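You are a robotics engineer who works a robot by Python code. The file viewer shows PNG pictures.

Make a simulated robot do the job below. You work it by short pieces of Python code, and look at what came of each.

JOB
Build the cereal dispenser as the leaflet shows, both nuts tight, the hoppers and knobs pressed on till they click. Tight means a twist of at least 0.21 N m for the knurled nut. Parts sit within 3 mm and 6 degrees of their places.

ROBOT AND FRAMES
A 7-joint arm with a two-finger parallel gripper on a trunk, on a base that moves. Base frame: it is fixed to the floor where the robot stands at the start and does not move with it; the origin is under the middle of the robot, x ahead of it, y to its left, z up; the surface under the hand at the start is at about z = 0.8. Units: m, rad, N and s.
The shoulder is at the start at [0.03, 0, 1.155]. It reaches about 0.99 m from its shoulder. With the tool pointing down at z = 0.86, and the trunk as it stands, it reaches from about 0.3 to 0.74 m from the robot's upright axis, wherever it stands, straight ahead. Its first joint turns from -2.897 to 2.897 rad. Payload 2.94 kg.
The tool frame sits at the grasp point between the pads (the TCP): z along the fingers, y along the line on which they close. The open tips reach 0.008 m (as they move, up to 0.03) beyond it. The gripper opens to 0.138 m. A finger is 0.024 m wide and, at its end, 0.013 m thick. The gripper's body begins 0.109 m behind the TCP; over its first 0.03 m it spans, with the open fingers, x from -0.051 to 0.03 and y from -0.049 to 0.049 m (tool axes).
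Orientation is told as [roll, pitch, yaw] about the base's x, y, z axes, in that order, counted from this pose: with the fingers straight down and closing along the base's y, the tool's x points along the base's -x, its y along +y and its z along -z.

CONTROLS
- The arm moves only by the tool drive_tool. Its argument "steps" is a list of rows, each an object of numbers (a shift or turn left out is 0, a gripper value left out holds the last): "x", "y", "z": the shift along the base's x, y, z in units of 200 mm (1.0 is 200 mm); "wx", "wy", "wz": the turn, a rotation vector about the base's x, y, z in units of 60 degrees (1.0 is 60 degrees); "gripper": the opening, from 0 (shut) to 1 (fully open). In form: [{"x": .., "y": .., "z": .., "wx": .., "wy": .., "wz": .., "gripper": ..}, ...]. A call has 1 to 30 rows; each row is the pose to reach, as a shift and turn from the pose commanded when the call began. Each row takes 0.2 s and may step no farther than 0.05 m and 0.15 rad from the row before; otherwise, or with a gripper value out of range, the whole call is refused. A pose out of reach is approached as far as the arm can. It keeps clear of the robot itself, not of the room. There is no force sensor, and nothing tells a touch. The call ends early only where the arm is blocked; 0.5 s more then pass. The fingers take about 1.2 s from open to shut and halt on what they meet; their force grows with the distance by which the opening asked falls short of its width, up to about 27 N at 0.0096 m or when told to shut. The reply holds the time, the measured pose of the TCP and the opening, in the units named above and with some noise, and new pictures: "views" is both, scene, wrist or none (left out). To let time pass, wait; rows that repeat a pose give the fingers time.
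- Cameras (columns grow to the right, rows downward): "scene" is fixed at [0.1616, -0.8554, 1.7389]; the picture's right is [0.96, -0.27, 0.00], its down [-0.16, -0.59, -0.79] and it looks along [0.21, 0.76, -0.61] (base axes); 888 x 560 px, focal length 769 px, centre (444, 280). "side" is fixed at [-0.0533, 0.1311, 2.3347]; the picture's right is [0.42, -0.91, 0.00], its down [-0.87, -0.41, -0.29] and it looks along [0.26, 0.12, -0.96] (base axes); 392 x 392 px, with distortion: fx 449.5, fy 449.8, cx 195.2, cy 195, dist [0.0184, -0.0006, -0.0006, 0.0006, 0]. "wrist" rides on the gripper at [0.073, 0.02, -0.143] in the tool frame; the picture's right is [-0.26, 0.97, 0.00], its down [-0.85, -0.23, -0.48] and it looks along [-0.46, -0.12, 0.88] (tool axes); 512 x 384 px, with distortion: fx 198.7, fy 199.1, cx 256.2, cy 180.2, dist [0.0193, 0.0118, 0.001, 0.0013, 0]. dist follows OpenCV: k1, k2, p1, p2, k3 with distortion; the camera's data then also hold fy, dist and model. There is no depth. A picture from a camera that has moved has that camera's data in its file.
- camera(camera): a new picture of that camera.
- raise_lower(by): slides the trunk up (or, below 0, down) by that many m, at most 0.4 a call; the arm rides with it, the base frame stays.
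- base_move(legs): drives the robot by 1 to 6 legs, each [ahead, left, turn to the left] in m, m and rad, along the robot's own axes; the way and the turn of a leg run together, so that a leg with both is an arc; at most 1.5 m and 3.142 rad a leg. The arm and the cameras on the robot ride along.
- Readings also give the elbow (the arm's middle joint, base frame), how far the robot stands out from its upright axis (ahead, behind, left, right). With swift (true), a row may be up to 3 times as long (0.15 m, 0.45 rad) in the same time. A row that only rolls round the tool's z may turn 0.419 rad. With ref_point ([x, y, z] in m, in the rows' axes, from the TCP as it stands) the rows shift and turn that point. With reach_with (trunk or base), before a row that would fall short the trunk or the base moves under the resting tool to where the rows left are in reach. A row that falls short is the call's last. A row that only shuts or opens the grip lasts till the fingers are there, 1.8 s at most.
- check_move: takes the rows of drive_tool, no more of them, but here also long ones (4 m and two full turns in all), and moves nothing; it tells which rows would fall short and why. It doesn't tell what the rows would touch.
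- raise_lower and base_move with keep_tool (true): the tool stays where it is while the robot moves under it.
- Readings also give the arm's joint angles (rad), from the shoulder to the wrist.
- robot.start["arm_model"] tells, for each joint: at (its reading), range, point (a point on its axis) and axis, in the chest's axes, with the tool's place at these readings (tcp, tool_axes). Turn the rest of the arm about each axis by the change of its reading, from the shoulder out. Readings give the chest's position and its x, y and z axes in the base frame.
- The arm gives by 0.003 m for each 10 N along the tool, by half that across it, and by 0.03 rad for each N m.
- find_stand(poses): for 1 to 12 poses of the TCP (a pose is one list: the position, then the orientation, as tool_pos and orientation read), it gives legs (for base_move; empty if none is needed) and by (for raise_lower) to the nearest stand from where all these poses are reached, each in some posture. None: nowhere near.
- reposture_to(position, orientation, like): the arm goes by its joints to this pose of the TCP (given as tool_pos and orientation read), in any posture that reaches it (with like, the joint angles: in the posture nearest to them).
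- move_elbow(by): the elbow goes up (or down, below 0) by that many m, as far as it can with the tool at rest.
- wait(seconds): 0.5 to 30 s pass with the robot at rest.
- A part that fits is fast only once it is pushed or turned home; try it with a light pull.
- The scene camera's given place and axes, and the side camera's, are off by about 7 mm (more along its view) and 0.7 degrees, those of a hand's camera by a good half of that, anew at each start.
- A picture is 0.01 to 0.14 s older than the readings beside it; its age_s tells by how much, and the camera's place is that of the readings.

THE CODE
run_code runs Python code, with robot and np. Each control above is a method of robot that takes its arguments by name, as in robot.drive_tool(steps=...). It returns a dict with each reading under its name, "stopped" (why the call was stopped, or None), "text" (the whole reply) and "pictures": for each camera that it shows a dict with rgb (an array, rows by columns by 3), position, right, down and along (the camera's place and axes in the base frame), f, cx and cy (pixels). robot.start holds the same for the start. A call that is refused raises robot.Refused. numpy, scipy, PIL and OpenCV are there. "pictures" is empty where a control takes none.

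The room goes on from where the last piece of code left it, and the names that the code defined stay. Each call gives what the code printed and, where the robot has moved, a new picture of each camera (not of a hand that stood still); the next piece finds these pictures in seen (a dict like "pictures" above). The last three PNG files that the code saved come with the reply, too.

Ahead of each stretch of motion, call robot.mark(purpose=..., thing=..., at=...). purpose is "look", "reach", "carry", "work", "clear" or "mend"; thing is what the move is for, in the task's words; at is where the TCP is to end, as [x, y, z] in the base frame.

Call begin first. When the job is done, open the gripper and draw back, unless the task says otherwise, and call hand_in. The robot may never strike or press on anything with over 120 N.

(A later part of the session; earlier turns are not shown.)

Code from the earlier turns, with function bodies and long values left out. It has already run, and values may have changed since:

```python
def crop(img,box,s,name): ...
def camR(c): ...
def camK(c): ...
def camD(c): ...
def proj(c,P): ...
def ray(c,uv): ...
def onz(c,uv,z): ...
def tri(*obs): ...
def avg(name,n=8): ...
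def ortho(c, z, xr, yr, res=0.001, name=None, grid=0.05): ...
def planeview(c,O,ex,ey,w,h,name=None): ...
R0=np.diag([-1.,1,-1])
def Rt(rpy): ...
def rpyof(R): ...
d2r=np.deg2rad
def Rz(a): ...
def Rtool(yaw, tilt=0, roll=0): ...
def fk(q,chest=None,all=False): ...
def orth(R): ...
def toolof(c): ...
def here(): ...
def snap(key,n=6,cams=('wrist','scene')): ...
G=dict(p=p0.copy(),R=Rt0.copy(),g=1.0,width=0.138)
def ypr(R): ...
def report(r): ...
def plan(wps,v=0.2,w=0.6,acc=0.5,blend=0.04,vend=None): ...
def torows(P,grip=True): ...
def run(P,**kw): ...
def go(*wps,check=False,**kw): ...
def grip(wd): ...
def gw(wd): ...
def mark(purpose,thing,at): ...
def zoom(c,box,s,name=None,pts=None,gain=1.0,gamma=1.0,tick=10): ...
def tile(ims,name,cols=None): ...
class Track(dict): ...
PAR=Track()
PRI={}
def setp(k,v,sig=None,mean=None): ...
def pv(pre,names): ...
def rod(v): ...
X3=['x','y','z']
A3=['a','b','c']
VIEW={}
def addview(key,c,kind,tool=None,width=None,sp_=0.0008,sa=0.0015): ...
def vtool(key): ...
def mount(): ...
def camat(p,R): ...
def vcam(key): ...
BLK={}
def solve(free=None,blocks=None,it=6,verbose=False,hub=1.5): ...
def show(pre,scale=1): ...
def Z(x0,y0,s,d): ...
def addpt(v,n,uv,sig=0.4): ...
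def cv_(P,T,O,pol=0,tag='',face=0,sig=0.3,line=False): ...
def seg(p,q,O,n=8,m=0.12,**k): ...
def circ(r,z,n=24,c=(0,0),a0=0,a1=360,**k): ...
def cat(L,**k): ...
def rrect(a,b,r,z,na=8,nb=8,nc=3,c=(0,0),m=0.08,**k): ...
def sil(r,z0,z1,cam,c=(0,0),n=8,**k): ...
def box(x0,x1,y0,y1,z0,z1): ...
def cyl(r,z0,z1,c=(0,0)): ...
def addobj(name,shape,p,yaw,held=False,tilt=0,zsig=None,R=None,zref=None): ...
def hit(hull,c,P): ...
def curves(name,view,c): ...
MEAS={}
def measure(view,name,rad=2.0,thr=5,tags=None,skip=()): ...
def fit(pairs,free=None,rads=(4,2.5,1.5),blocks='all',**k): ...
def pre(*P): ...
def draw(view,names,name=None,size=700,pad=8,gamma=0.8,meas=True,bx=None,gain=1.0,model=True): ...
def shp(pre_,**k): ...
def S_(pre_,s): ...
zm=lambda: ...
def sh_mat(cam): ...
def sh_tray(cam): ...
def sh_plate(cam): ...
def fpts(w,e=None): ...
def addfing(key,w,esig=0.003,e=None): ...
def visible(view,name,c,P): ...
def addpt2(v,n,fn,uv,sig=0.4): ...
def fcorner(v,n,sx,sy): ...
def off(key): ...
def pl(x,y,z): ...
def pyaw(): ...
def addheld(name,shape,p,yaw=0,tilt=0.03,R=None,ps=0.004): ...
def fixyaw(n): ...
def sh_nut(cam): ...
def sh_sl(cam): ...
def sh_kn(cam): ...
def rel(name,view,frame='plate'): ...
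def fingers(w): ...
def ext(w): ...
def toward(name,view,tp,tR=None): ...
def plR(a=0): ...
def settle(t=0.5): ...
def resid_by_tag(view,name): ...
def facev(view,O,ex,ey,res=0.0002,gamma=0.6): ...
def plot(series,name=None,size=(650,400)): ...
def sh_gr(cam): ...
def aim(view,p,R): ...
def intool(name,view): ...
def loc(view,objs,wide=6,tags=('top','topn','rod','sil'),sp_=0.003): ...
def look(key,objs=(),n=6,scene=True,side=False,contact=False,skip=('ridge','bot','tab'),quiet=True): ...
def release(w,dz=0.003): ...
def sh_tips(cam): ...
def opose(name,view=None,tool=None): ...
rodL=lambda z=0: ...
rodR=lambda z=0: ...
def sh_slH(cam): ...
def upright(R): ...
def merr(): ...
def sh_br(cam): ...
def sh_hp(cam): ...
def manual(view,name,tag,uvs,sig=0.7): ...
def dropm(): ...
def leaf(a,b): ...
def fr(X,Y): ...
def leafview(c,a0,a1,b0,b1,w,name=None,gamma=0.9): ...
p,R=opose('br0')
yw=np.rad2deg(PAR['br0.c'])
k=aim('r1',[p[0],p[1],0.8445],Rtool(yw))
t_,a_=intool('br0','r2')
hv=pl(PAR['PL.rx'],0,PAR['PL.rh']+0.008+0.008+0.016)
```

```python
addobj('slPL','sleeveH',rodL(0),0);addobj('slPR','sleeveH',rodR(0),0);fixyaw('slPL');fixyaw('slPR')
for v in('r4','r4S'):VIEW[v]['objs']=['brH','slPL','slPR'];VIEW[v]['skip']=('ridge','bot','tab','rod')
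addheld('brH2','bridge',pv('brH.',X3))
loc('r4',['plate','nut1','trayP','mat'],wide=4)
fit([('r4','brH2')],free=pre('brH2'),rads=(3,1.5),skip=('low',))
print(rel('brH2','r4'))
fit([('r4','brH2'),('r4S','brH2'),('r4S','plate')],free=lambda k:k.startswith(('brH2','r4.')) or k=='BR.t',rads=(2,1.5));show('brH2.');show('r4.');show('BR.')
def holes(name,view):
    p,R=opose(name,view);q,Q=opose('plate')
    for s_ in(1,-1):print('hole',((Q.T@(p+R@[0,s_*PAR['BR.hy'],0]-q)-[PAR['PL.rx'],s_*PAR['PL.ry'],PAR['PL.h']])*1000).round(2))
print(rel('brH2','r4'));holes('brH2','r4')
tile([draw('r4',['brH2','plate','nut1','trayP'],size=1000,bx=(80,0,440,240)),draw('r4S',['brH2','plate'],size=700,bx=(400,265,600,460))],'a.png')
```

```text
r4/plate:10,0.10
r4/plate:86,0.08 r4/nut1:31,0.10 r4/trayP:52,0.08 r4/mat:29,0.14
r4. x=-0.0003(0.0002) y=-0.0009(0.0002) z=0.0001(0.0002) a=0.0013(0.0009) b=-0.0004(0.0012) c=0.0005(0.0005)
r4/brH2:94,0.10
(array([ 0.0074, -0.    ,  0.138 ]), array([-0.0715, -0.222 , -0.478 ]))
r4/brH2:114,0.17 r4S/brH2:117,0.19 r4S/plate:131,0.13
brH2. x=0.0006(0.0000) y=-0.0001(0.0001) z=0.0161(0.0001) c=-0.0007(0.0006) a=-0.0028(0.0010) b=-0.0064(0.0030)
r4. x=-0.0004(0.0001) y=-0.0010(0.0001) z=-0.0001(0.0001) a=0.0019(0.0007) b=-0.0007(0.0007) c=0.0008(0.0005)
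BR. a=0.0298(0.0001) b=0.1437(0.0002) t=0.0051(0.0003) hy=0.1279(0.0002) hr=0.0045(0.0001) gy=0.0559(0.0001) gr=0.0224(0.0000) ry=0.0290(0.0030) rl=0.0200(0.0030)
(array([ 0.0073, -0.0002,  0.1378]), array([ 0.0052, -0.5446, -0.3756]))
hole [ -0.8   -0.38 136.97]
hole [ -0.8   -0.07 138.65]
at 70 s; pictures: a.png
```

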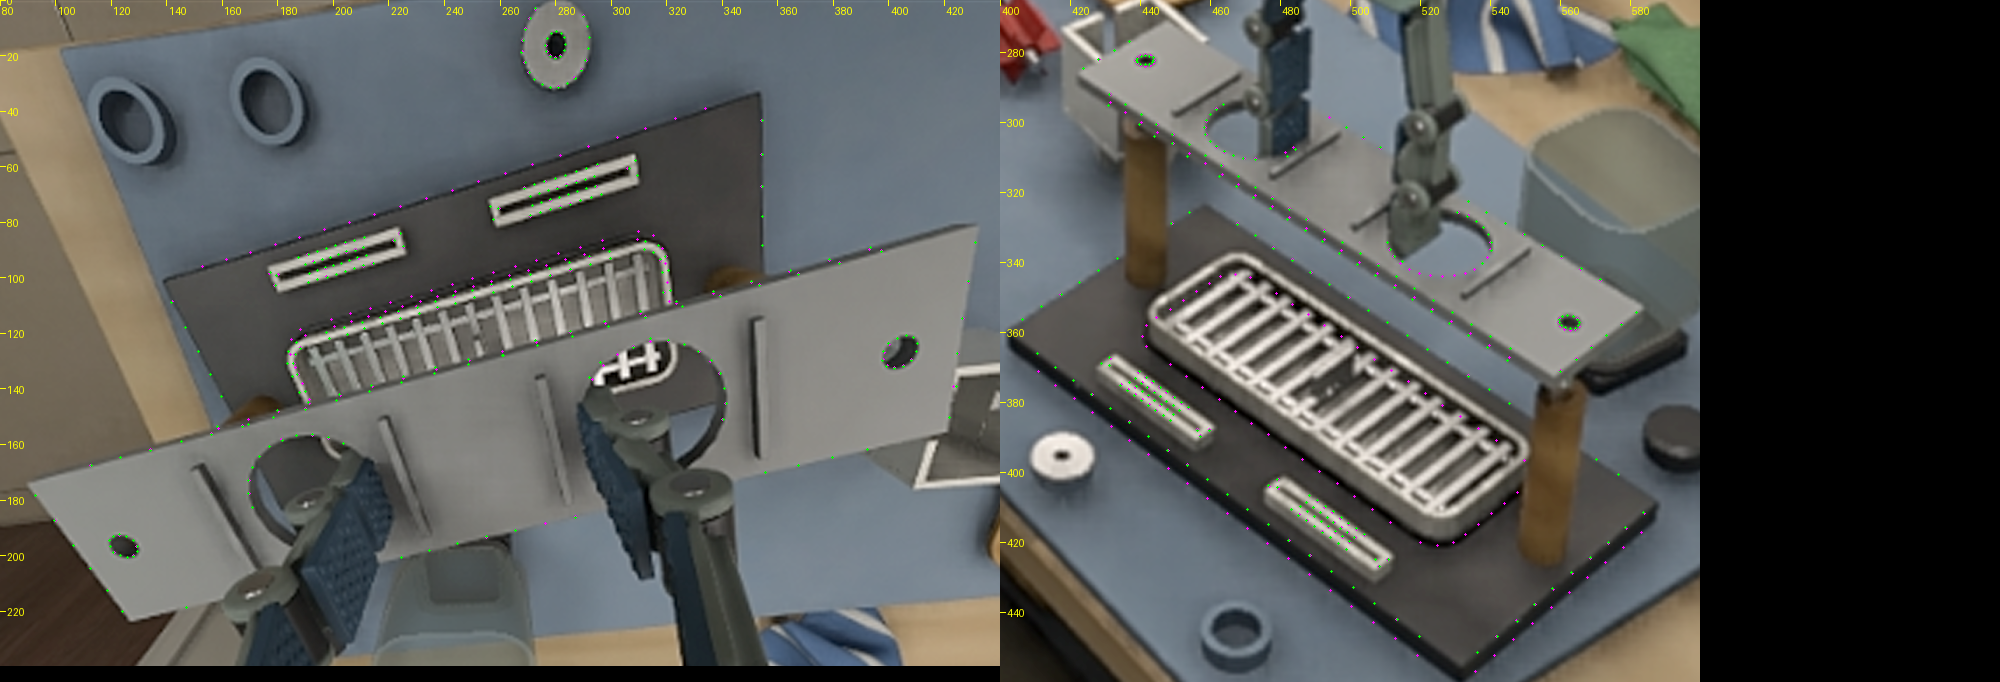

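```python
k=toward('brH2','r4',pl(PAR['PL.rx'],0,0.104),plR(0));e0=merr()
mark('carry','bridge',k['p'])
go(dict(p=k['p']+[0,0,0.027],R=k['R']),dict(p=k['p']+[0,0,0.013]),v=0.025,blend=0.002)
s=look('r5',['brH2','slPL','slPR'],contact=True,skip=('ridge','bot','tab','rod'));e=merr();print(e0,e)
loc('r5',['plate','nut1','trayP','mat'],wide=4)
addheld('brH3','bridge',pv('brH2.',X3));fit([('r5','brH3'),('r5S','brH3')],free=pre('brH3.'),rads=(3,1.5));print(rel('brH3','r5'));holes('brH3','r5')
if rel('brH3','r5')[0][2]<0.1195 and abs(rel('brH3','r5')[1][2])<1:
    go(k,v=0.03);s=look('r6',['brH2','slPL','slPR'],contact=True,skip=('ridge','bot','tab','rod'))
    loc('r6',['plate','nut1','trayP','mat'],wide=4);fit([('r6','brH3'),('r6S','brH3')],free=pre('brH3.'),rads=(3,1.5));print(rel('brH3','r6'));holes('brH3','r6')
```

```text
t 71.1 stop None | p [0.4981 0.0236 0.954 ] ypr [28.4  -0.54  0.2 ] | err mm [ 1.   0.2 -0.4] deg [-0.15 -0.08  0.02] | w 0.0666 | q [0.07, 0.675, -0.243, 1.576, 0.187, 0.923, -0.871] chest z 1.1549
r5 mean err [0.8 0.2 0.9] [-0.1  -0.11 -0.03]
[0.3577 1.7273 1.4083] [0.7565 0.1742 0.9457]
r5/plate:30,0.05
r5/plate:99,0.08 r5/nut1:28,0.10 r5/trayP:52,0.12 r5/mat:32,0.24
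r5. x=-0.0005(0.0002) y=-0.0008(0.0001) z=0.0001(0.0001) a=0.0015(0.0008) b=-0.0009(0.0011) c=0.0008(0.0005)
r5/brH3:117,0.24 r5S/brH3:104,0.23
(array([ 0.0083, -0.0008,  0.1175]), array([ 0.0103, -0.0196,  0.168 ]))
hole [  0.18  -0.95 117.83]
hole [  0.22  -0.64 117.08]
t 72.0 stop None | p [0.4974 0.0234 0.9431] ypr [28.42 -0.44  0.16] | err mm [0.3 0.1 1.8] deg [-0.14 -0.2   0.05] | w 0.0666 | q [0.073, 0.693, -0.237, 1.587, 0.19, 0.892, -0.874] chest z 1.155
r6 mean err [0.4 0.4 2. ] [-0.09 -0.21  0.04]
r6/plate:25,0.05
r6/plate:99,0.09 r6/nut1:27,0.11 r6/trayP:48,0.08 r6/mat:25,0.26
r6. x=-0.0007(0.0001) y=-0.0012(0.0001) z=-0.0006(0.0001) a=0.0005(0.0008) b=-0.0002(0.0011) c=0.0001(0.0005)
r6/brH3:112,0.29 r6S/brH3:106,0.18
(array([ 0.0078, -0.0005,  0.1048]), array([ 0.0322, -0.0196,  0.0887]))
hole [ -0.43  -0.69 105.02]
hole [ -0.28  -0.39 104.63]
at 72 s; pictures: scene, wrist, side
```

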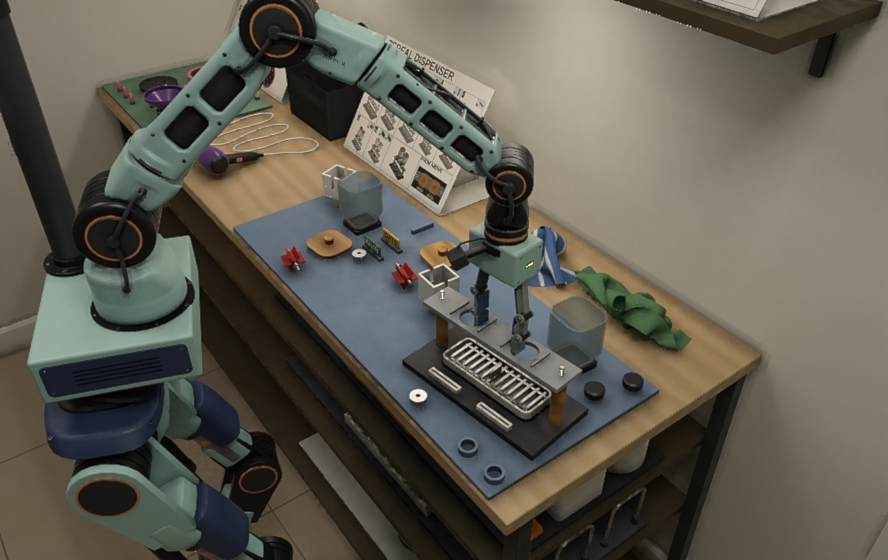

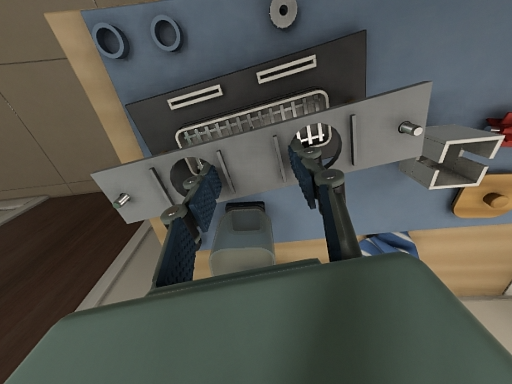

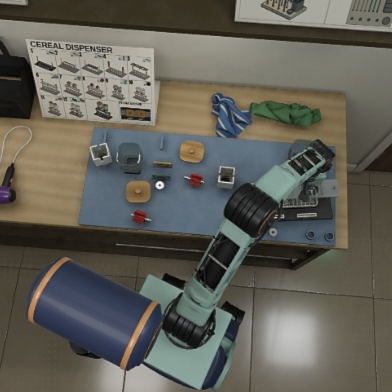

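```python
mark('clear','bridge',G['p']+[0,0,0.04])
release(0.092,0.001)
p,R=opose('nut1');print(p)
mark('reach','first nut',[p[0],p[1],0.843])
go(dict(p=G['p']+[0,0,0.04]),dict(p=[p[0],p[1],0.975],R=Rtool(50),g=gw(0.07)),dict(p=[p[0],p[1],0.88],g=gw(0.065)),v=0.18,blend=0.025)
addobj('brP','bridge',pl(0.008,-0.0005,0.1045),pyaw())
s=look('n1',['brP','slPL','slPR'],skip=('ridge','bot','tab','rod','low'))
loc('n1',['plate','nut1','trayP','mat'],wide=4);print(intool('nut1','n1'))
fit([('n1S','brP'),('n1','brP')],free=pre('brP'),rads=(2,1.5));print(rel('brP',None))
draw('n1',['nut1','plate'],'a.png',size=700,bx=(200,100,310,200),gamma=0.7)
```

```text
t 72.8 stop None | p [0.4974 0.0232 0.943 ] ypr [28.42 -0.43  0.16] | err mm [ 0.3 -0.1  0.7] deg [-0.13 -0.2   0.04] | w 0.0917 | q [0.073, 0.691, -0.237, 1.588, 0.19, 0.892, -0.874] chest z 1.1549
[0.3632 0.0236 0.8095]
t 75.3 stop None | p [0.3647 0.0244 0.8804] ypr [50.17 -0.04 -0.19] | err mm [1.5 0.7 0.4] deg [-0.15 -0.12  0.17] | w 0.0658 | q [0.188, 0.548, -0.15, 2.1, 0.162, 0.501, -1.335] chest z 1.1541
n1 mean err [0.9 0.2 1.6] [-0.12 -0.11  0.21]
n1/plate:34,0.11
n1/plate:105,0.12 n1/nut1:36,0.13 n1/trayP:72,0.13 n1/mat:12,0.93
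n1. x=0.0001(0.0001) y=-0.0016(0.0001) z=0.0005(0.0002) a=0.0008(0.0007) b=0.0011(0.0010) c=-0.0009(0.0006)
(array([-0.0008,  0.0015,  0.0718]), array([-50.1614,   0.0531,   0.0697]))
n1S/brP:103,0.15 n1/brP:22,0.13
(array([ 0.0078, -0.0006,  0.1044]), array([0.0969, 0.    , 0.    ]))
at 75 s; pictures: scene, wrist, side, a.png
```

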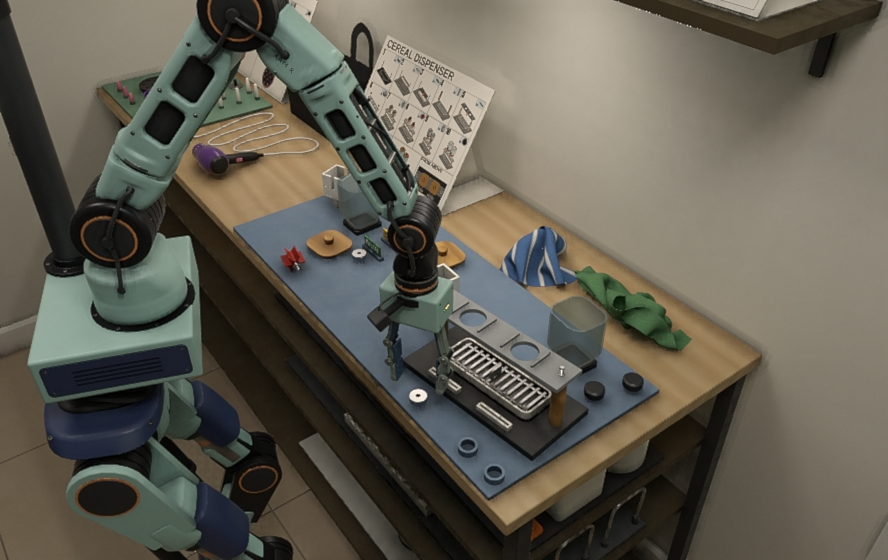

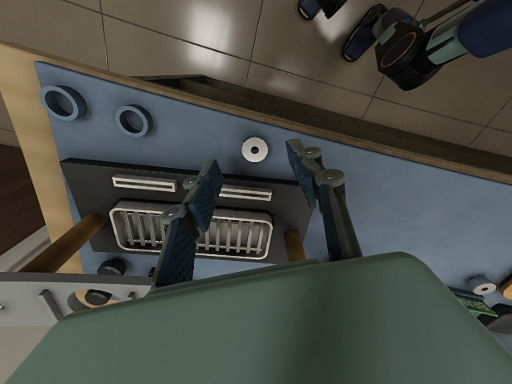

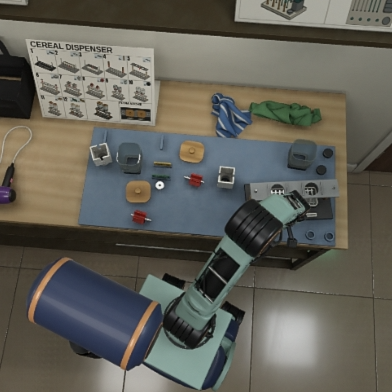

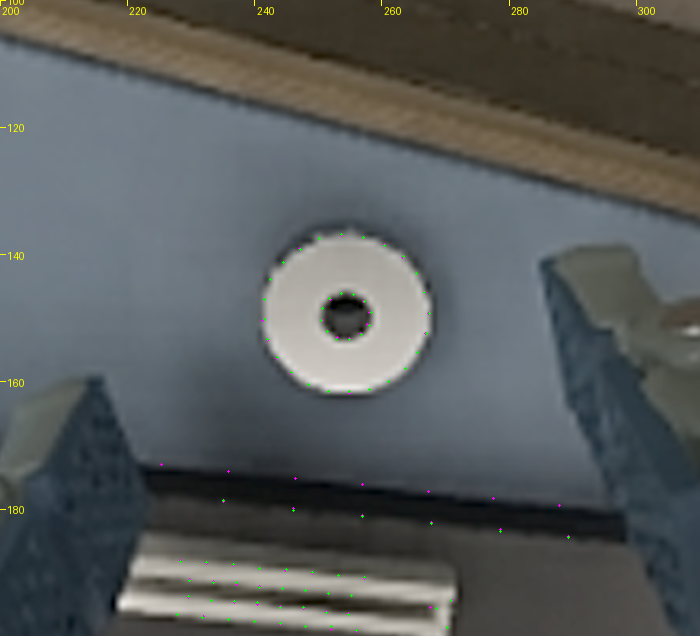

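```python
def rings(view,name,r,zs,cols=((255,0,0),(0,255,0),(0,255,255),(255,255,0))):
    p,R=opose(name,view);return [(proj(vcam(view),circ(r,z,40)['P']@R.T+p),cols[i%4]) for i,z in enumerate(zs)]
def around(view,P,rad,size,pts=None,gamma=0.6):
    u,v=proj(vcam(view),P);return zoom(vcam(view),(u-rad,v-rad,u+rad,v+rad),size/(2*rad),None,pts,gamma=gamma,tick=20)
ims=[around(v,opose(o)[0]+[0,0,.008],r_,450,rings(v,o,0.0145,[0,0.004,PAR['NUT.h']])) for v,o,r_ in[('t6','nut1',28),('t2','nut2',20),('l1','nut2',26),('s0','nut1',14),('a6','nut1',20),('n1','nut2',18)]]
tile(ims,'a.png',3);show('NUT.')
```

```text
NUT. r=0.0141(0.0000) h=0.0137(0.0002) ri=0.0041(0.0000)
at 75 s; pictures: a.png
```

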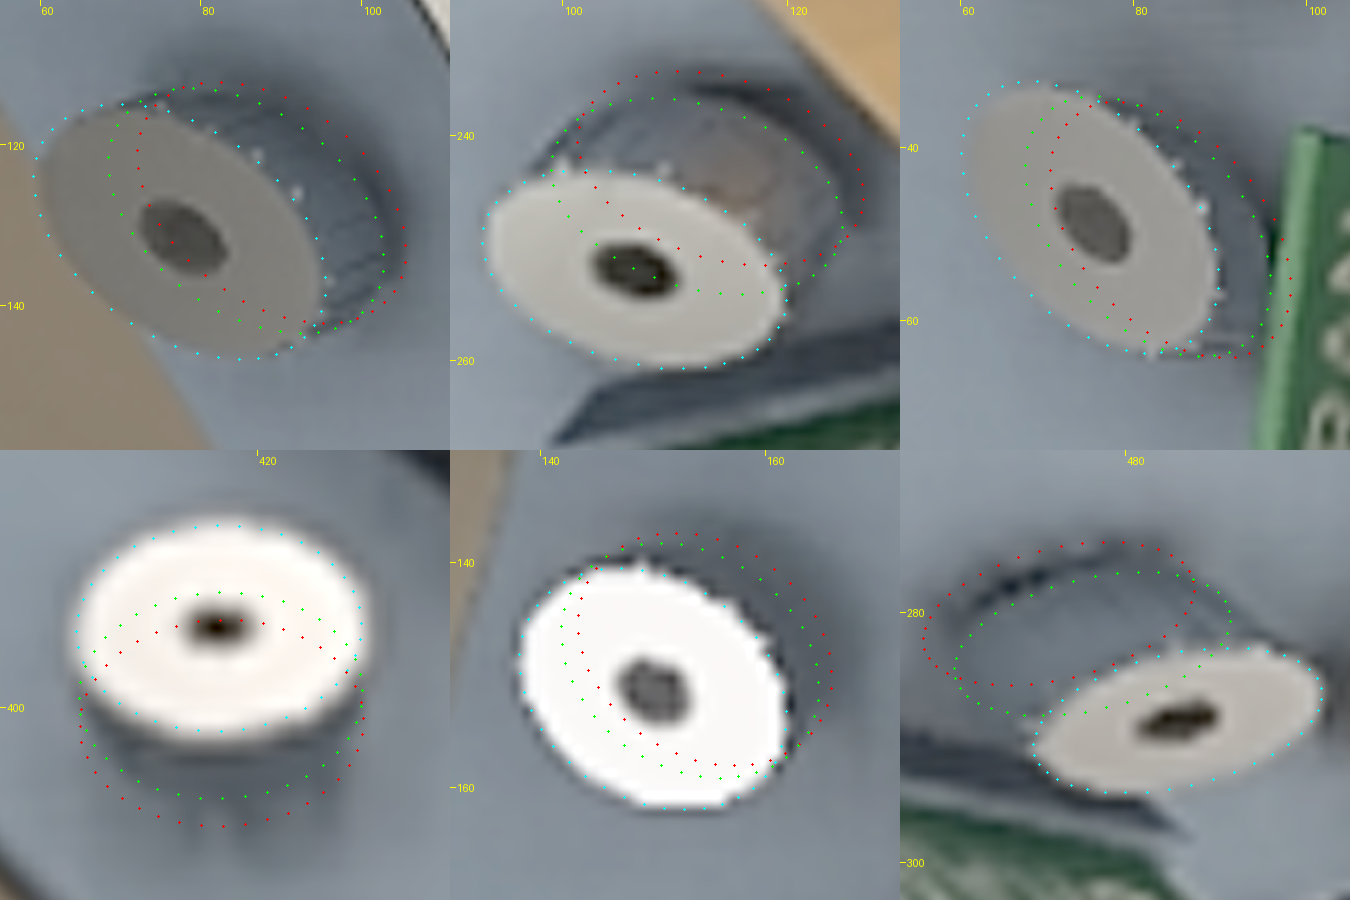

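```python
p,R=opose('nut1')
k=aim('n1',[p[0],p[1],zm()+PAR['NUT.h']-0.0095+0.0305],Rtool(50))
mark('reach','first nut',k['p'])
go(dict(g=gw(0.05),**k),v=0.08)
s=look('n2',['brP','slPL','slPR'],skip=('ridge','bot','tab','rod','low'))
loc('n2',['plate','nut1','trayP'],wide=3);t_,a_=intool('nut1','n2');print(t_,a_)
if np.abs(t_[:2]).max()<0.002 and len(MEAS['e:n2:nut1'][0])>25:
    grip(0);s=look('n3',['brP','slPL','slPR'],skip=('ridge','bot','tab','rod','low'))
    hv=rodR(PAR['PL.rh']+t_[2]+0.004+0.006)
    mark('carry','first nut',rodR(PAR['PL.rh']+t_[2]))
    go(dict(p=[G['p'][0],G['p'][1],1.01],R=Rtool(65)),dict(p=[hv[0],hv[1],1.01],R=Rtool(131)),dict(p=hv,v=0.06),v=0.18,w=0.65,blend=0.03)
    s=look('n4',['brP','slPL','slPR'],skip=('ridge','bot','tab','rod','low'),n=10)
```

```text
t 76.2 stop None | p [0.3633 0.0258 0.8435] ypr [50.03 -0.17 -0.06] | err mm [0.6 0.7 0.6] deg [-0.24  0.01  0.19] | w 0.0504 | q [0.208, 0.639, -0.122, 2.098, 0.178, 0.414, -1.344] chest z 1.1541
n2 mean err [-0.   1.1  1.3] [-0.17  0.01  0.25]
n2/plate:26,0.15
n2/plate:86,0.14 n2/nut1:17,0.44 n2/trayP:47,0.10
n2. x=-0.0010(0.0002) y=-0.0001(0.0002) z=0.0013(0.0003) a=-0.0010(0.0009) b=0.0020(0.0010) c=-0.0014(0.0008)
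[ 0.0003 -0.0025  0.0354] [-50.0092  -0.1822   0.1589]
at 76 s; pictures: scene, wrist, side
```

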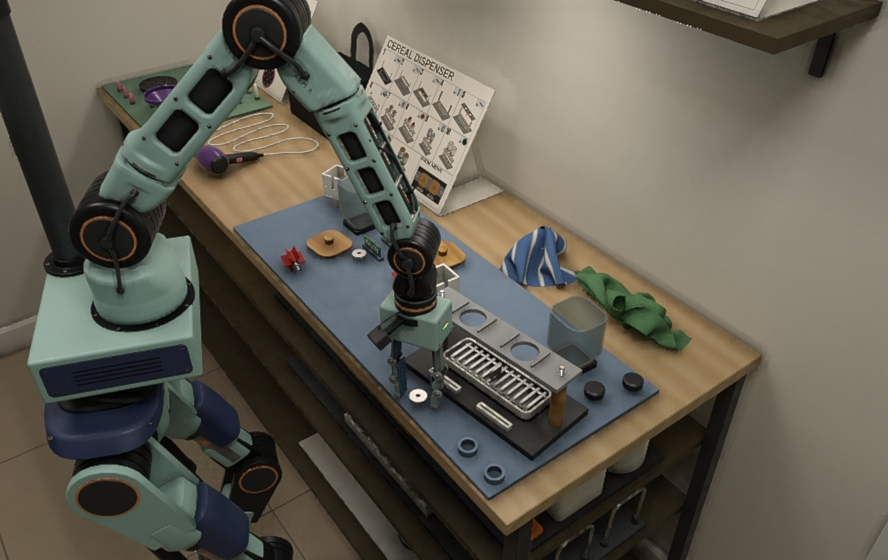

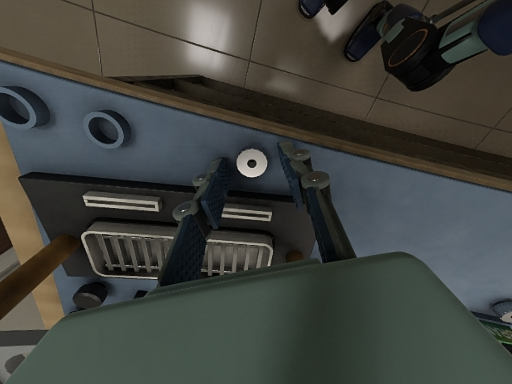

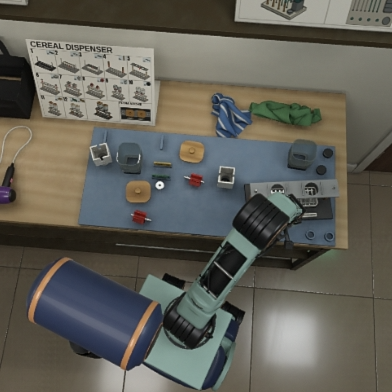

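```python
for a in X3+A3:PAR['n2.'+a]=0
loc('n2',['nut1','plate','trayP'],wide=4,tags=('top','hole'));t_,a_=intool('nut1','n2');print(t_,a_)
draw('n2',['nut1','plate','trayP'],'a.png',size=1200,bx=(10,120,330,290),gamma=0.6)
```

```text
n2/nut1:36,0.10
n2/nut1:36,0.09 n2/plate:91,0.15 n2/trayP:52,0.10
n2. x=0.0003(0.0001) y=-0.0010(0.0001) z=0.0002(0.0002) a=0.0001(0.0009) b=0.0010(0.0009) c=0.0005(0.0006)
[ 0.0005 -0.0009  0.0342] [-50.1181  -0.1206   0.0927]
at 76 s; pictures: a.png
```

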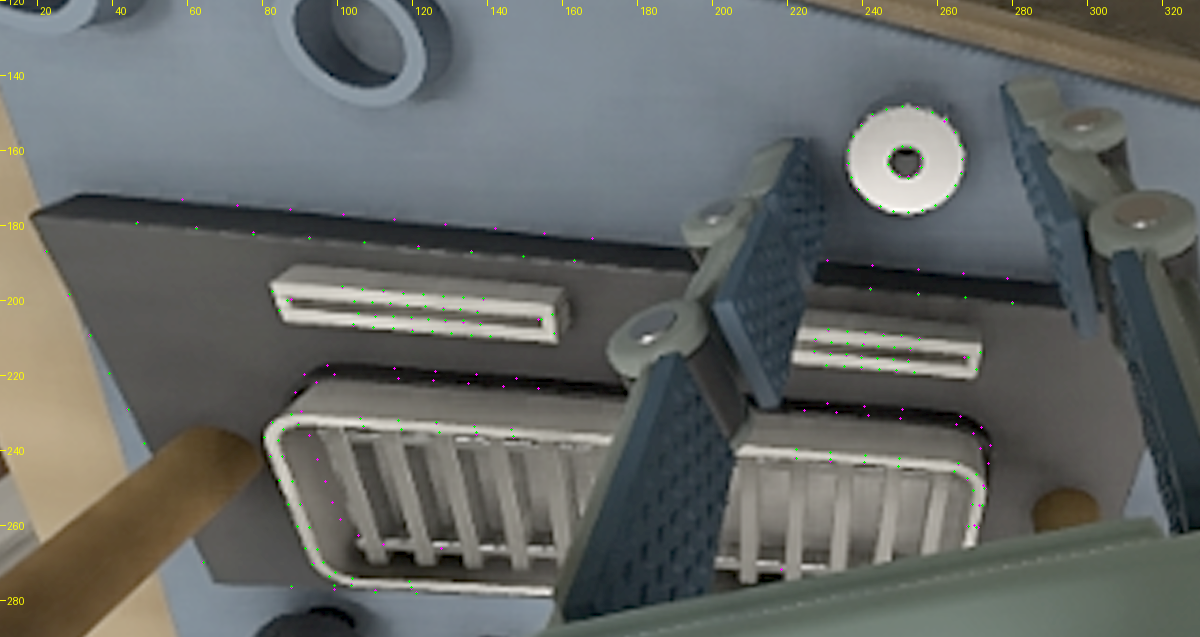

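```python
SK=('ridge','bot','tab','rod','low')
grip(0);s=look('n3',['brP','slPL','slPR'],skip=SK)
hv=rodR(PAR['PL.rh']+t_[2]+0.004+0.006)
mark('carry','first nut',rodR(PAR['PL.rh']+t_[2]))
go(dict(p=[G['p'][0],G['p'][1],1.01],R=Rtool(70)),dict(p=[hv[0],hv[1],1.01],R=Rtool(131)),dict(p=hv,v=0.06),v=0.18,w=0.65,blend=0.03)
s=look('n4',['brP','slPL','slPR'],skip=SK,n=10)
addheld('nuH','nut',[t_[0],0,t_[2]],tilt=0.01);fixyaw('nuH')
fit([('n3','nuH'),('n4','nuH')],free=pre('nuH'),rads=(2.5,1.5));show('nuH.')
loc('n4',['brP','plate','trayP','kn1','kn2','mat'],wide=3,tags=('top','topn','big'))
print(rel('nuH','n4'))
tile([draw('n4',['nuH','brP','plate','trayP'],size=900,bx=(130,60,400,270),gamma=0.7),draw('n4S',['nuH','brP'],size=700,bx=(535,335,595,395),gamma=0.8)],'a.png')
```

```text
t 76.9 stop None | p [0.3648 0.0252 0.8425] ypr [49.64 -0.07 -0.03] | err mm [ 2.2  0.1 -0.4] deg [-0.14 -0.03 -0.2 ] | w 0.0272 | q [0.206, 0.639, -0.124, 2.098, 0.182, 0.414, -1.339] chest z 1.1541
n3 mean err [0.6 0.9 1. ] [-0.12 -0.02 -0.17]
t 80.7 stop None | p [ 0.56   -0.0877  0.9874] ypr [130.86   0.1   -0.15] | err mm [2.9 2.2 0. ] deg [ 0.17 -0.05 -0.14] | w 0.0272 | q [0.447, 0.876, 0.112, 1.079, -0.091, 1.192, -2.625] chest z 1.1536
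n4 mean err [ 2.7  2.  -0.2] [ 0.13  0.03 -0.14]
n3/nuH:29,0.09 n4/nuH:29,0.14
nuH. x=0.0009(0.0005) y=-0.0001(0.0002) z=0.0337(0.0010) c=0.0000(0.0000) a=-0.0004(0.0096) b=0.0004(0.0096)
n4/brP:56,0.09
n4/brP:58,0.10 n4/plate:24,0.15 n4/kn1:19,0.11 n4/kn2:20,0.09 n4/mat:20,0.31
n4. x=0.0026(0.0002) y=-0.0011(0.0002) z=-0.0005(0.0002) a=-0.0008(0.0010) b=0.0025(0.0008) c=0.0007(0.0007)
(array([ 0.0117, -0.1308,  0.1312]), array([102.5173,  -0.1589,   0.0503]))
at 81 s; pictures: scene, wrist, side, a.png
```

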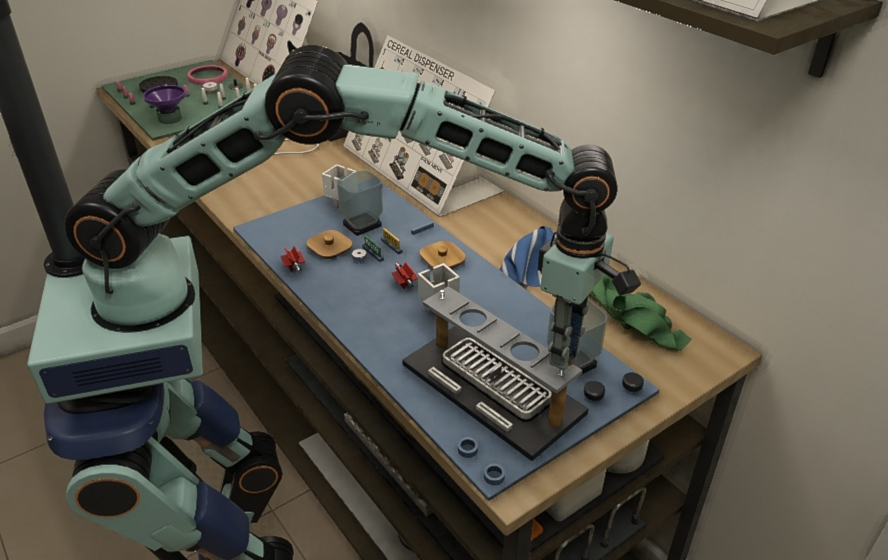

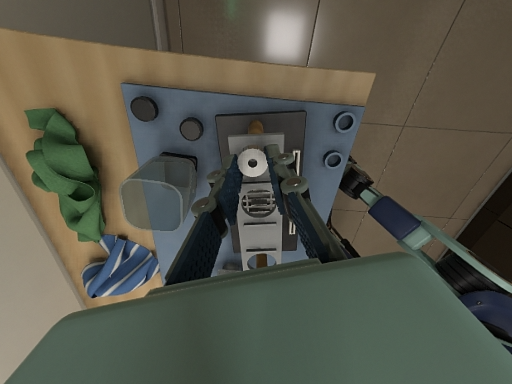

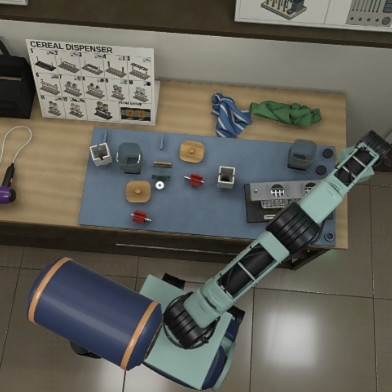

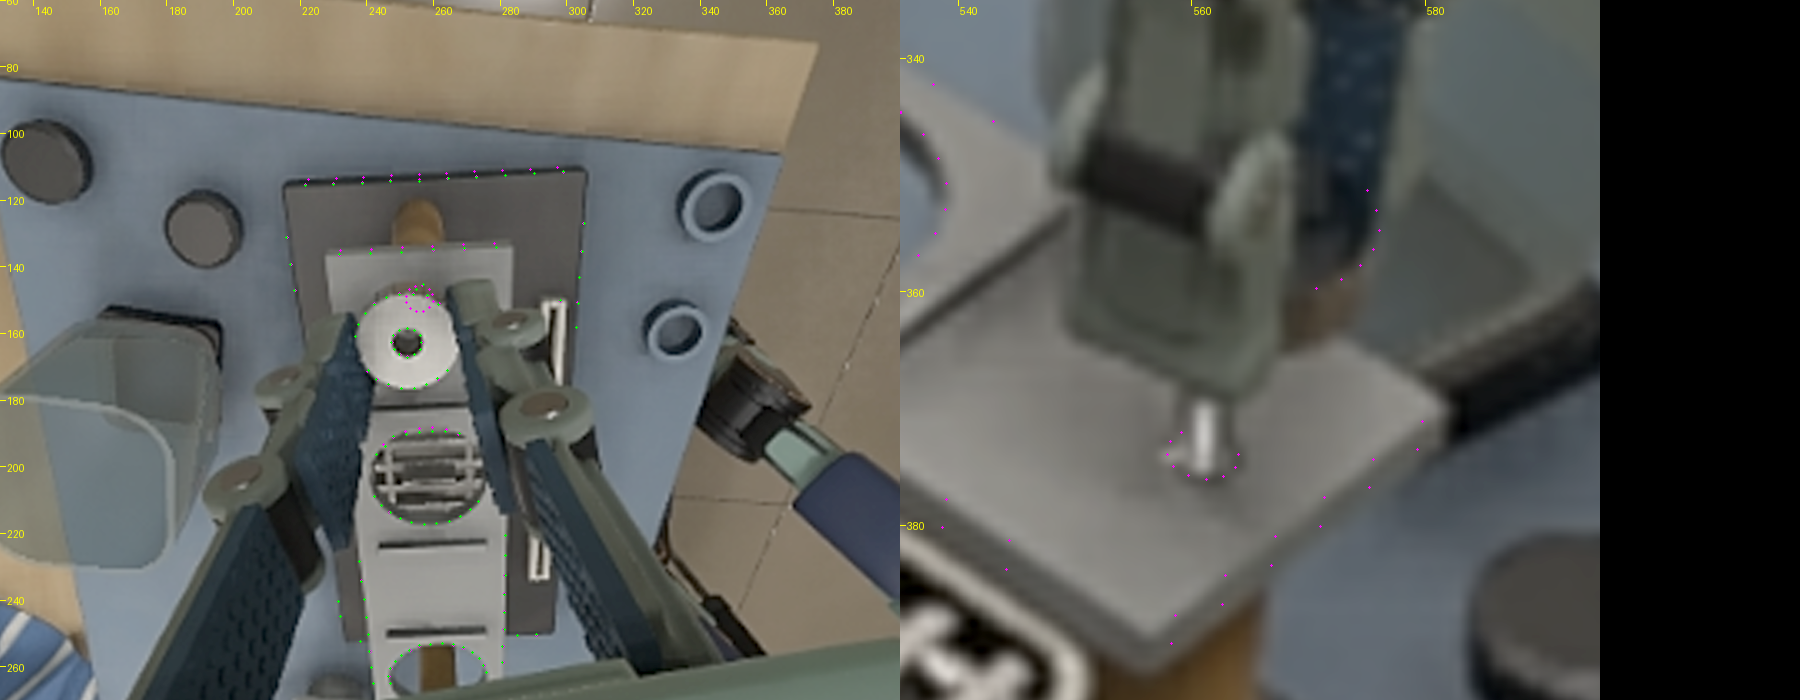

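```python
VIEW['n4']['objs']=VIEW['n4S']['objs']=['brP','slPL','slPR','nuH']
addfing('n4',0.0285)
for rad in(2.5,1.5):
    measure('n4','fg_n4',rad,tags=('tip','far'));solve(pre('fg_n4'))
fit([('n4','brP'),('n4','plate'),('n4S','brP'),('n4','nuH')],rads=(1.5,))
for k in['mount.','n4.','nuH.','fg_n4.','Z.','plate.']:show(k)
print(rel('nuH','n4'),rel('brP',None))
p,R=opose('nuH','n4');tp,tR=vtool('n4');D=upright(tR@R0)@(tR@R0).T
k=toward('nuH','n4',rodR(PAR['PL.rh']+0.004),D@R)
mark('carry','first nut',k['p'])
go(k,v=0.02)
s=look('n5',['brP','slPL','slPR','nuH'],skip=SK,n=10)
loc('n5',['brP','plate','kn1','kn2','mat'],wide=3,tags=('top','topn','big'))
print(rel('nuH','n5'))
```

```text
n4/brP:56,0.09 n4/plate:24,0.12 n4S/brP:126,0.11 n4/nuH:29,0.10
mount. x=-0.0012(0.0002) y=0.0006(0.0001) z=-0.0040(0.0005) a=0.0000(0.0005) b=0.0070(0.0005) c=0.0016(0.0006) f=0.0009(0.0006) cx=-0.2623(0.0954) cy=-0.3284(0.1216)
n4. x=0.0021(0.0004) y=-0.0006(0.0004) z=-0.0004(0.0003) a=-0.0003(0.0010) b=0.0017(0.0010) c=0.0006(0.0008)
nuH. x=0.0010(0.0005) y=-0.0001(0.0002) z=0.0342(0.0011) c=0.0000(0.0000) a=-0.0003(0.0096) b=-0.0001(0.0096)
fg_n4. e=0.0246(0.0010) w=0.0283(0.0002) x=0.0000(0.0000) y=0.0000(0.0000) z=0.0000(0.0000) a=0.0000(0.0000) b=0.0000(0.0000) c=0.0000(0.0000)
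Z. mat=0.8093(0.0005)
plate. x=0.4889(0.0003) y=0.0193(0.0002) z=0.0000(0.0000) c=0.4955(0.0006) a=0.0000(0.0000) b=0.0000(0.0000)
(array([ 0.0117, -0.1306,  0.1308]), array([102.4992,  -0.1754,   0.003 ])) (array([ 0.0077, -0.0005,  0.1043]), array([0.0321, 0.    , 0.    ]))
t 81.4 stop None | p [ 0.5556 -0.0873  0.9811] ypr [130.71   0.12  -0.11] | err mm [ 3.   1.8 -0.8] deg [ 0.28  0.13 -0.29] | w 0.0272 | q [0.452, 0.862, 0.112, 1.122, -0.091, 1.162, -2.627] chest z 1.1536
n5 mean err [1.4 1.6 0. ] [ 0.24  0.1  -0.18]
n5/brP:56,0.09
n5/brP:56,0.11 n5/plate:21,0.24 n5/kn1:18,0.07 n5/kn2:20,0.05 n5/mat:21,0.45
n5. x=0.0012(0.0002) y=-0.0005(0.0001) z=-0.0003(0.0002) a=-0.0007(0.0009) b=0.0021(0.0008) c=0.0007(0.0007)
(array([ 0.0067, -0.1272,  0.1256]), array([102.4648,  -0.1236,   0.0015]))
at 81 s; pictures: scene, wrist, side
```

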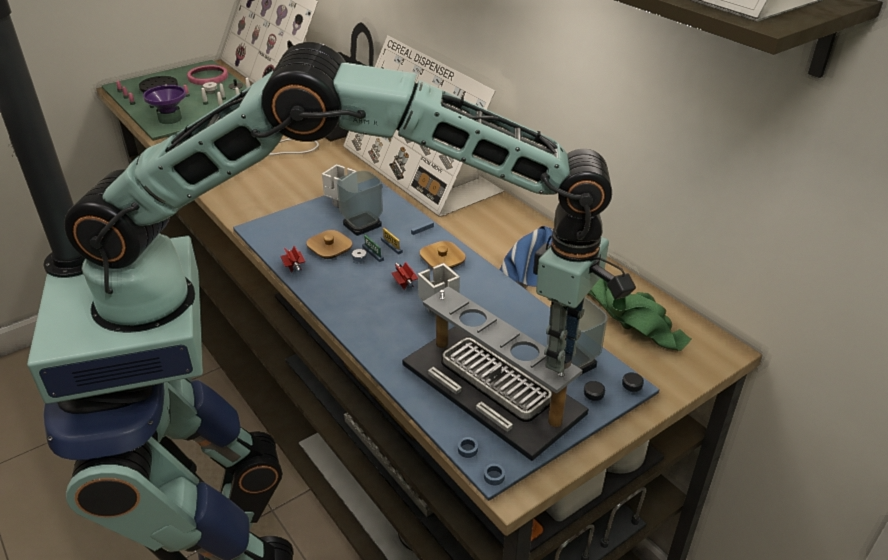

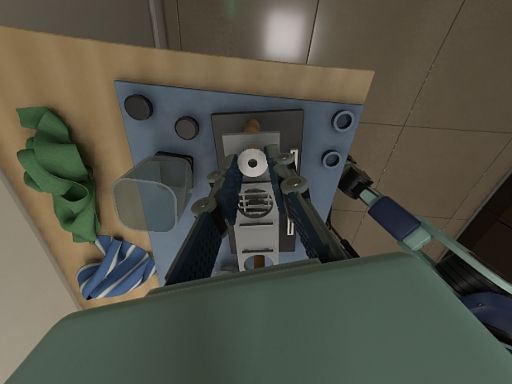

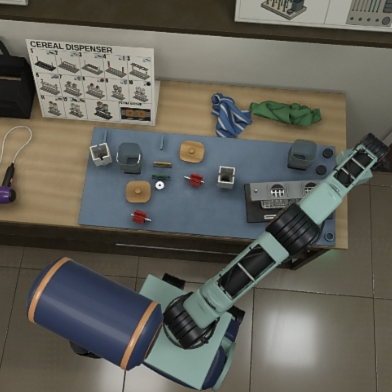

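```python
BLK.pop('e:n4:fg_n4');solve();show('mount.');print(rel('nuH','n5'))
p,R=opose('nuH','n5');k=toward('nuH','n5',rodR(PAR['PL.rh']-0.004),R)
mark('carry','first nut',k['p'])
go(dict(p=k['p']+[0,0,0.007]),k,v=0.012,blend=0.001)
s=look('n6',['brP','slPL','slPR','nuH'],skip=SK,n=10,contact=True)
loc('n6',['brP','plate','kn1','kn2','mat'],wide=3,tags=('top','topn','big'))
print(rel('nuH','n6'))
addheld('nuH2','nut',pv('nuH.',X3),tilt=0.01);fixyaw('nuH2');PRI['nuH2.x']=(PAR['nuH.x'],0);fit([('n6','nuH2')],free=pre('nuH2'),rads=(2.5,1.5));show('nuH2.')
tile([draw('n6',['nuH2','brP'],size=600,bx=(215,115,295,195),gamma=0.8,model=False),draw('n6S',['nuH2','brP'],size=600,bx=(535,335,595,395),gamma=0.8,model=False)],'a.png')
```

```text
mount. x=-0.0011(0.0002) y=0.0006(0.0001) z=-0.0041(0.0005) a=-0.0001(0.0005) b=0.0072(0.0005) c=0.0016(0.0006) f=0.0009(0.0006) cx=-0.2650(0.0941) cy=-0.3415(0.1206)
(array([ 0.0066, -0.1272,  0.1255]), array([102.4586,  -0.1178,  -0.0219]))
t 82.7 stop None | p [ 0.5559 -0.0865  0.9737] ypr [130.75  -0.03  -0.07] | err mm [1.7 2.6 0. ] deg [ 0.14  0.06 -0.25] | w 0.0272 | q [0.433, 0.876, 0.079, 1.122, -0.065, 1.147, -2.641] chest z 1.1565
n6 mean err [1.1 1.7 1. ] [ 0.19  0.09 -0.15]
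n6/brP:50,0.09
n6/brP:51,0.08 n6/plate:22,0.14 n6/kn1:19,0.08 n6/kn2:21,0.11 n6/mat:20,0.21
n6. x=0.0006(0.0002) y=-0.0014(0.0001) z=-0.0002(0.0002) a=0.0004(0.0009) b=0.0014(0.0008) c=0.0007(0.0008)
(array([ 0.008 , -0.128 ,  0.1184]), array([102.5032,  -0.1087,  -0.0444]))
n6/nuH2:29,0.10
nuH2. x=0.0011(0.0000) y=-0.0001(0.0002) z=0.0341(0.0003) c=0.0000(0.0000) a=-0.0004(0.0098) b=0.0004(0.0086)
at 83 s; pictures: scene, wrist, side, a.png
```

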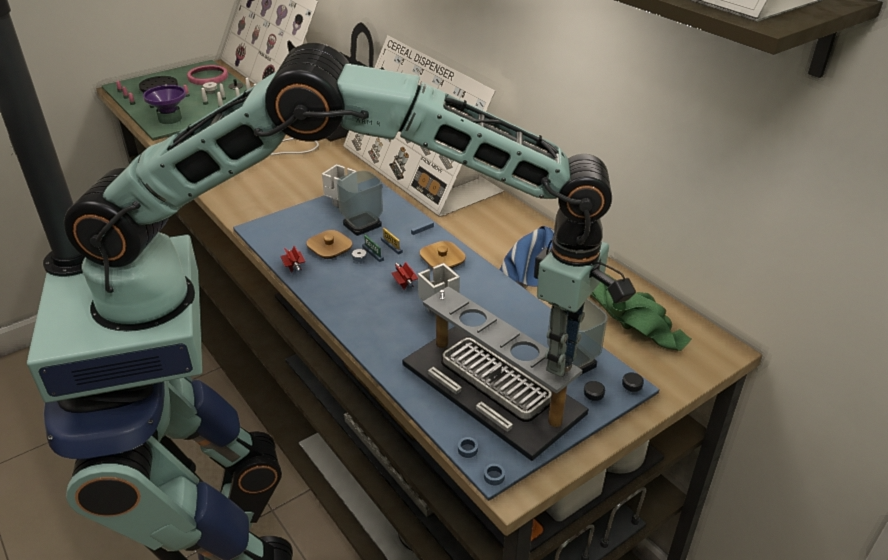

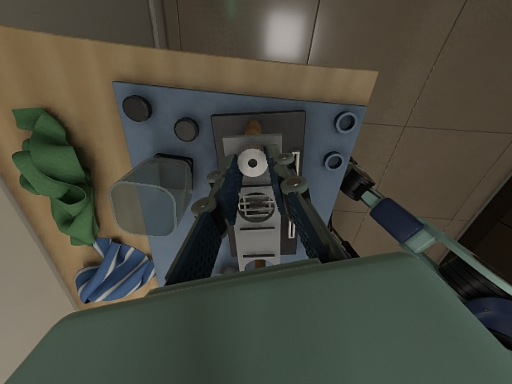

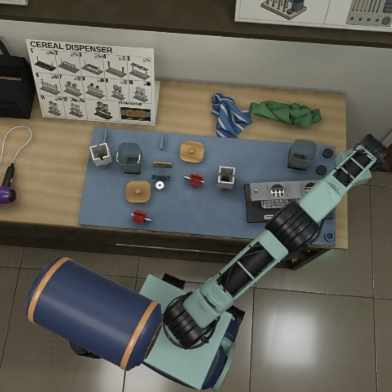

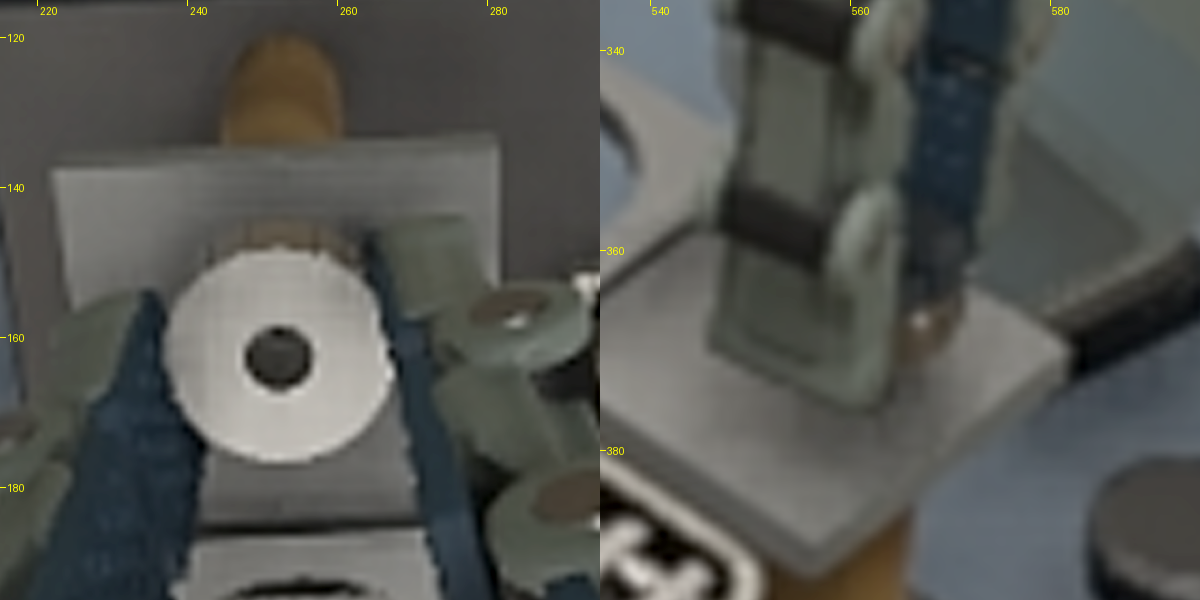

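```python
setp('PL.rh',0.1192,0)
def spin(deg,dz=0,c=(0,0,0),wmax=0.40,g=None,dz0=0,dxy=(0,0)):
    # turn about the tool's z (deg>0: clockwise seen from above), feeding dz
    tot=d2r(abs(deg));n=int(np.ceil(tot/wmax))
    while True:
        wts=np.ones(n);
        if n>2:wts[0]=wts[-1]=0.55
        if tot*wts.max()/wts.sum()<=wmax:break
        n+=1
    f=np.cumsum(wts)/wts.sum();c=np.array(c,float);C=G['p']+G['R']@c;P=[]
    for x in f:
        R=G['R']@rod([0,0,d2r(deg)*x]);P.append((C-R@c+[dxy[0]*x,dxy[1]*x,dz*x+dz0*min(1,x*4)],R,G['g'] if g is None else g))
    return P
mark('work','first nut',G['p']+[0,0,-0.004])
try:
    run(spin(155,dz=-0.0007,dz0=-0.002,c=(0.0008,0,0)))
except robot.Refused as ex: print(ex)
s=look('n7',['brP','slPL','slPR','nuH'],skip=SK,n=8,contact=True)
loc('n7',['brP','plate','kn1','kn2','trayP','mat'],wide=3,tags=('top','topn','big'))
fit([('n7','nuH2')],free=pre('nuH2'),rads=(2.5,1.5));show('nuH2.');print(rel('nuH2','n7'))
tile([draw('n7',['nuH2','brP','plate'],size=600,bx=(200,100,320,220),gamma=0.8),draw('n7S',['nuH2','brP'],size=600,bx=(535,335,595,395),gamma=0.8,model=False)],'a.png')
```

```text
t 84.6 stop None | p [ 0.5565 -0.0886  0.9706] ypr [-24.17   0.15  -0.03] | err mm [ 1.   1.4 -0.4] deg [ 0.03 -0.   -0.17] | w 0.0272 | q [0.154, 0.925, -0.466, 1.115, 0.398, 1.18, -0.183] chest z 1.1548
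n7 mean err [1.5 0.3 1.1] [-0.01 -0.11 -0.13]
n7/brP:39,0.12
n7/brP:39,0.17 n7/plate:64,0.11 n7/kn1:20,0.17 n7/kn2:17,0.28 n7/trayP:10,0.08 n7/mat:21,0.22
n7. x=-0.0001(0.0001) y=0.0001(0.0001) z=-0.0006(0.0002) a=0.0009(0.0009) b=0.0024(0.0006) c=0.0050(0.0007)
n7/nuH2:28,0.19
nuH2. x=0.0011(0.0000) y=-0.0002(0.0002) z=0.0341(0.0003) c=0.0000(0.0000) a=-0.0008(0.0096) b=-0.0009(0.0080)
(array([ 0.0074, -0.1274,  0.1153]), array([-52.2357,  -0.175 ,  -0.0788]))
at 85 s; pictures: scene, wrist, side, a.png
```

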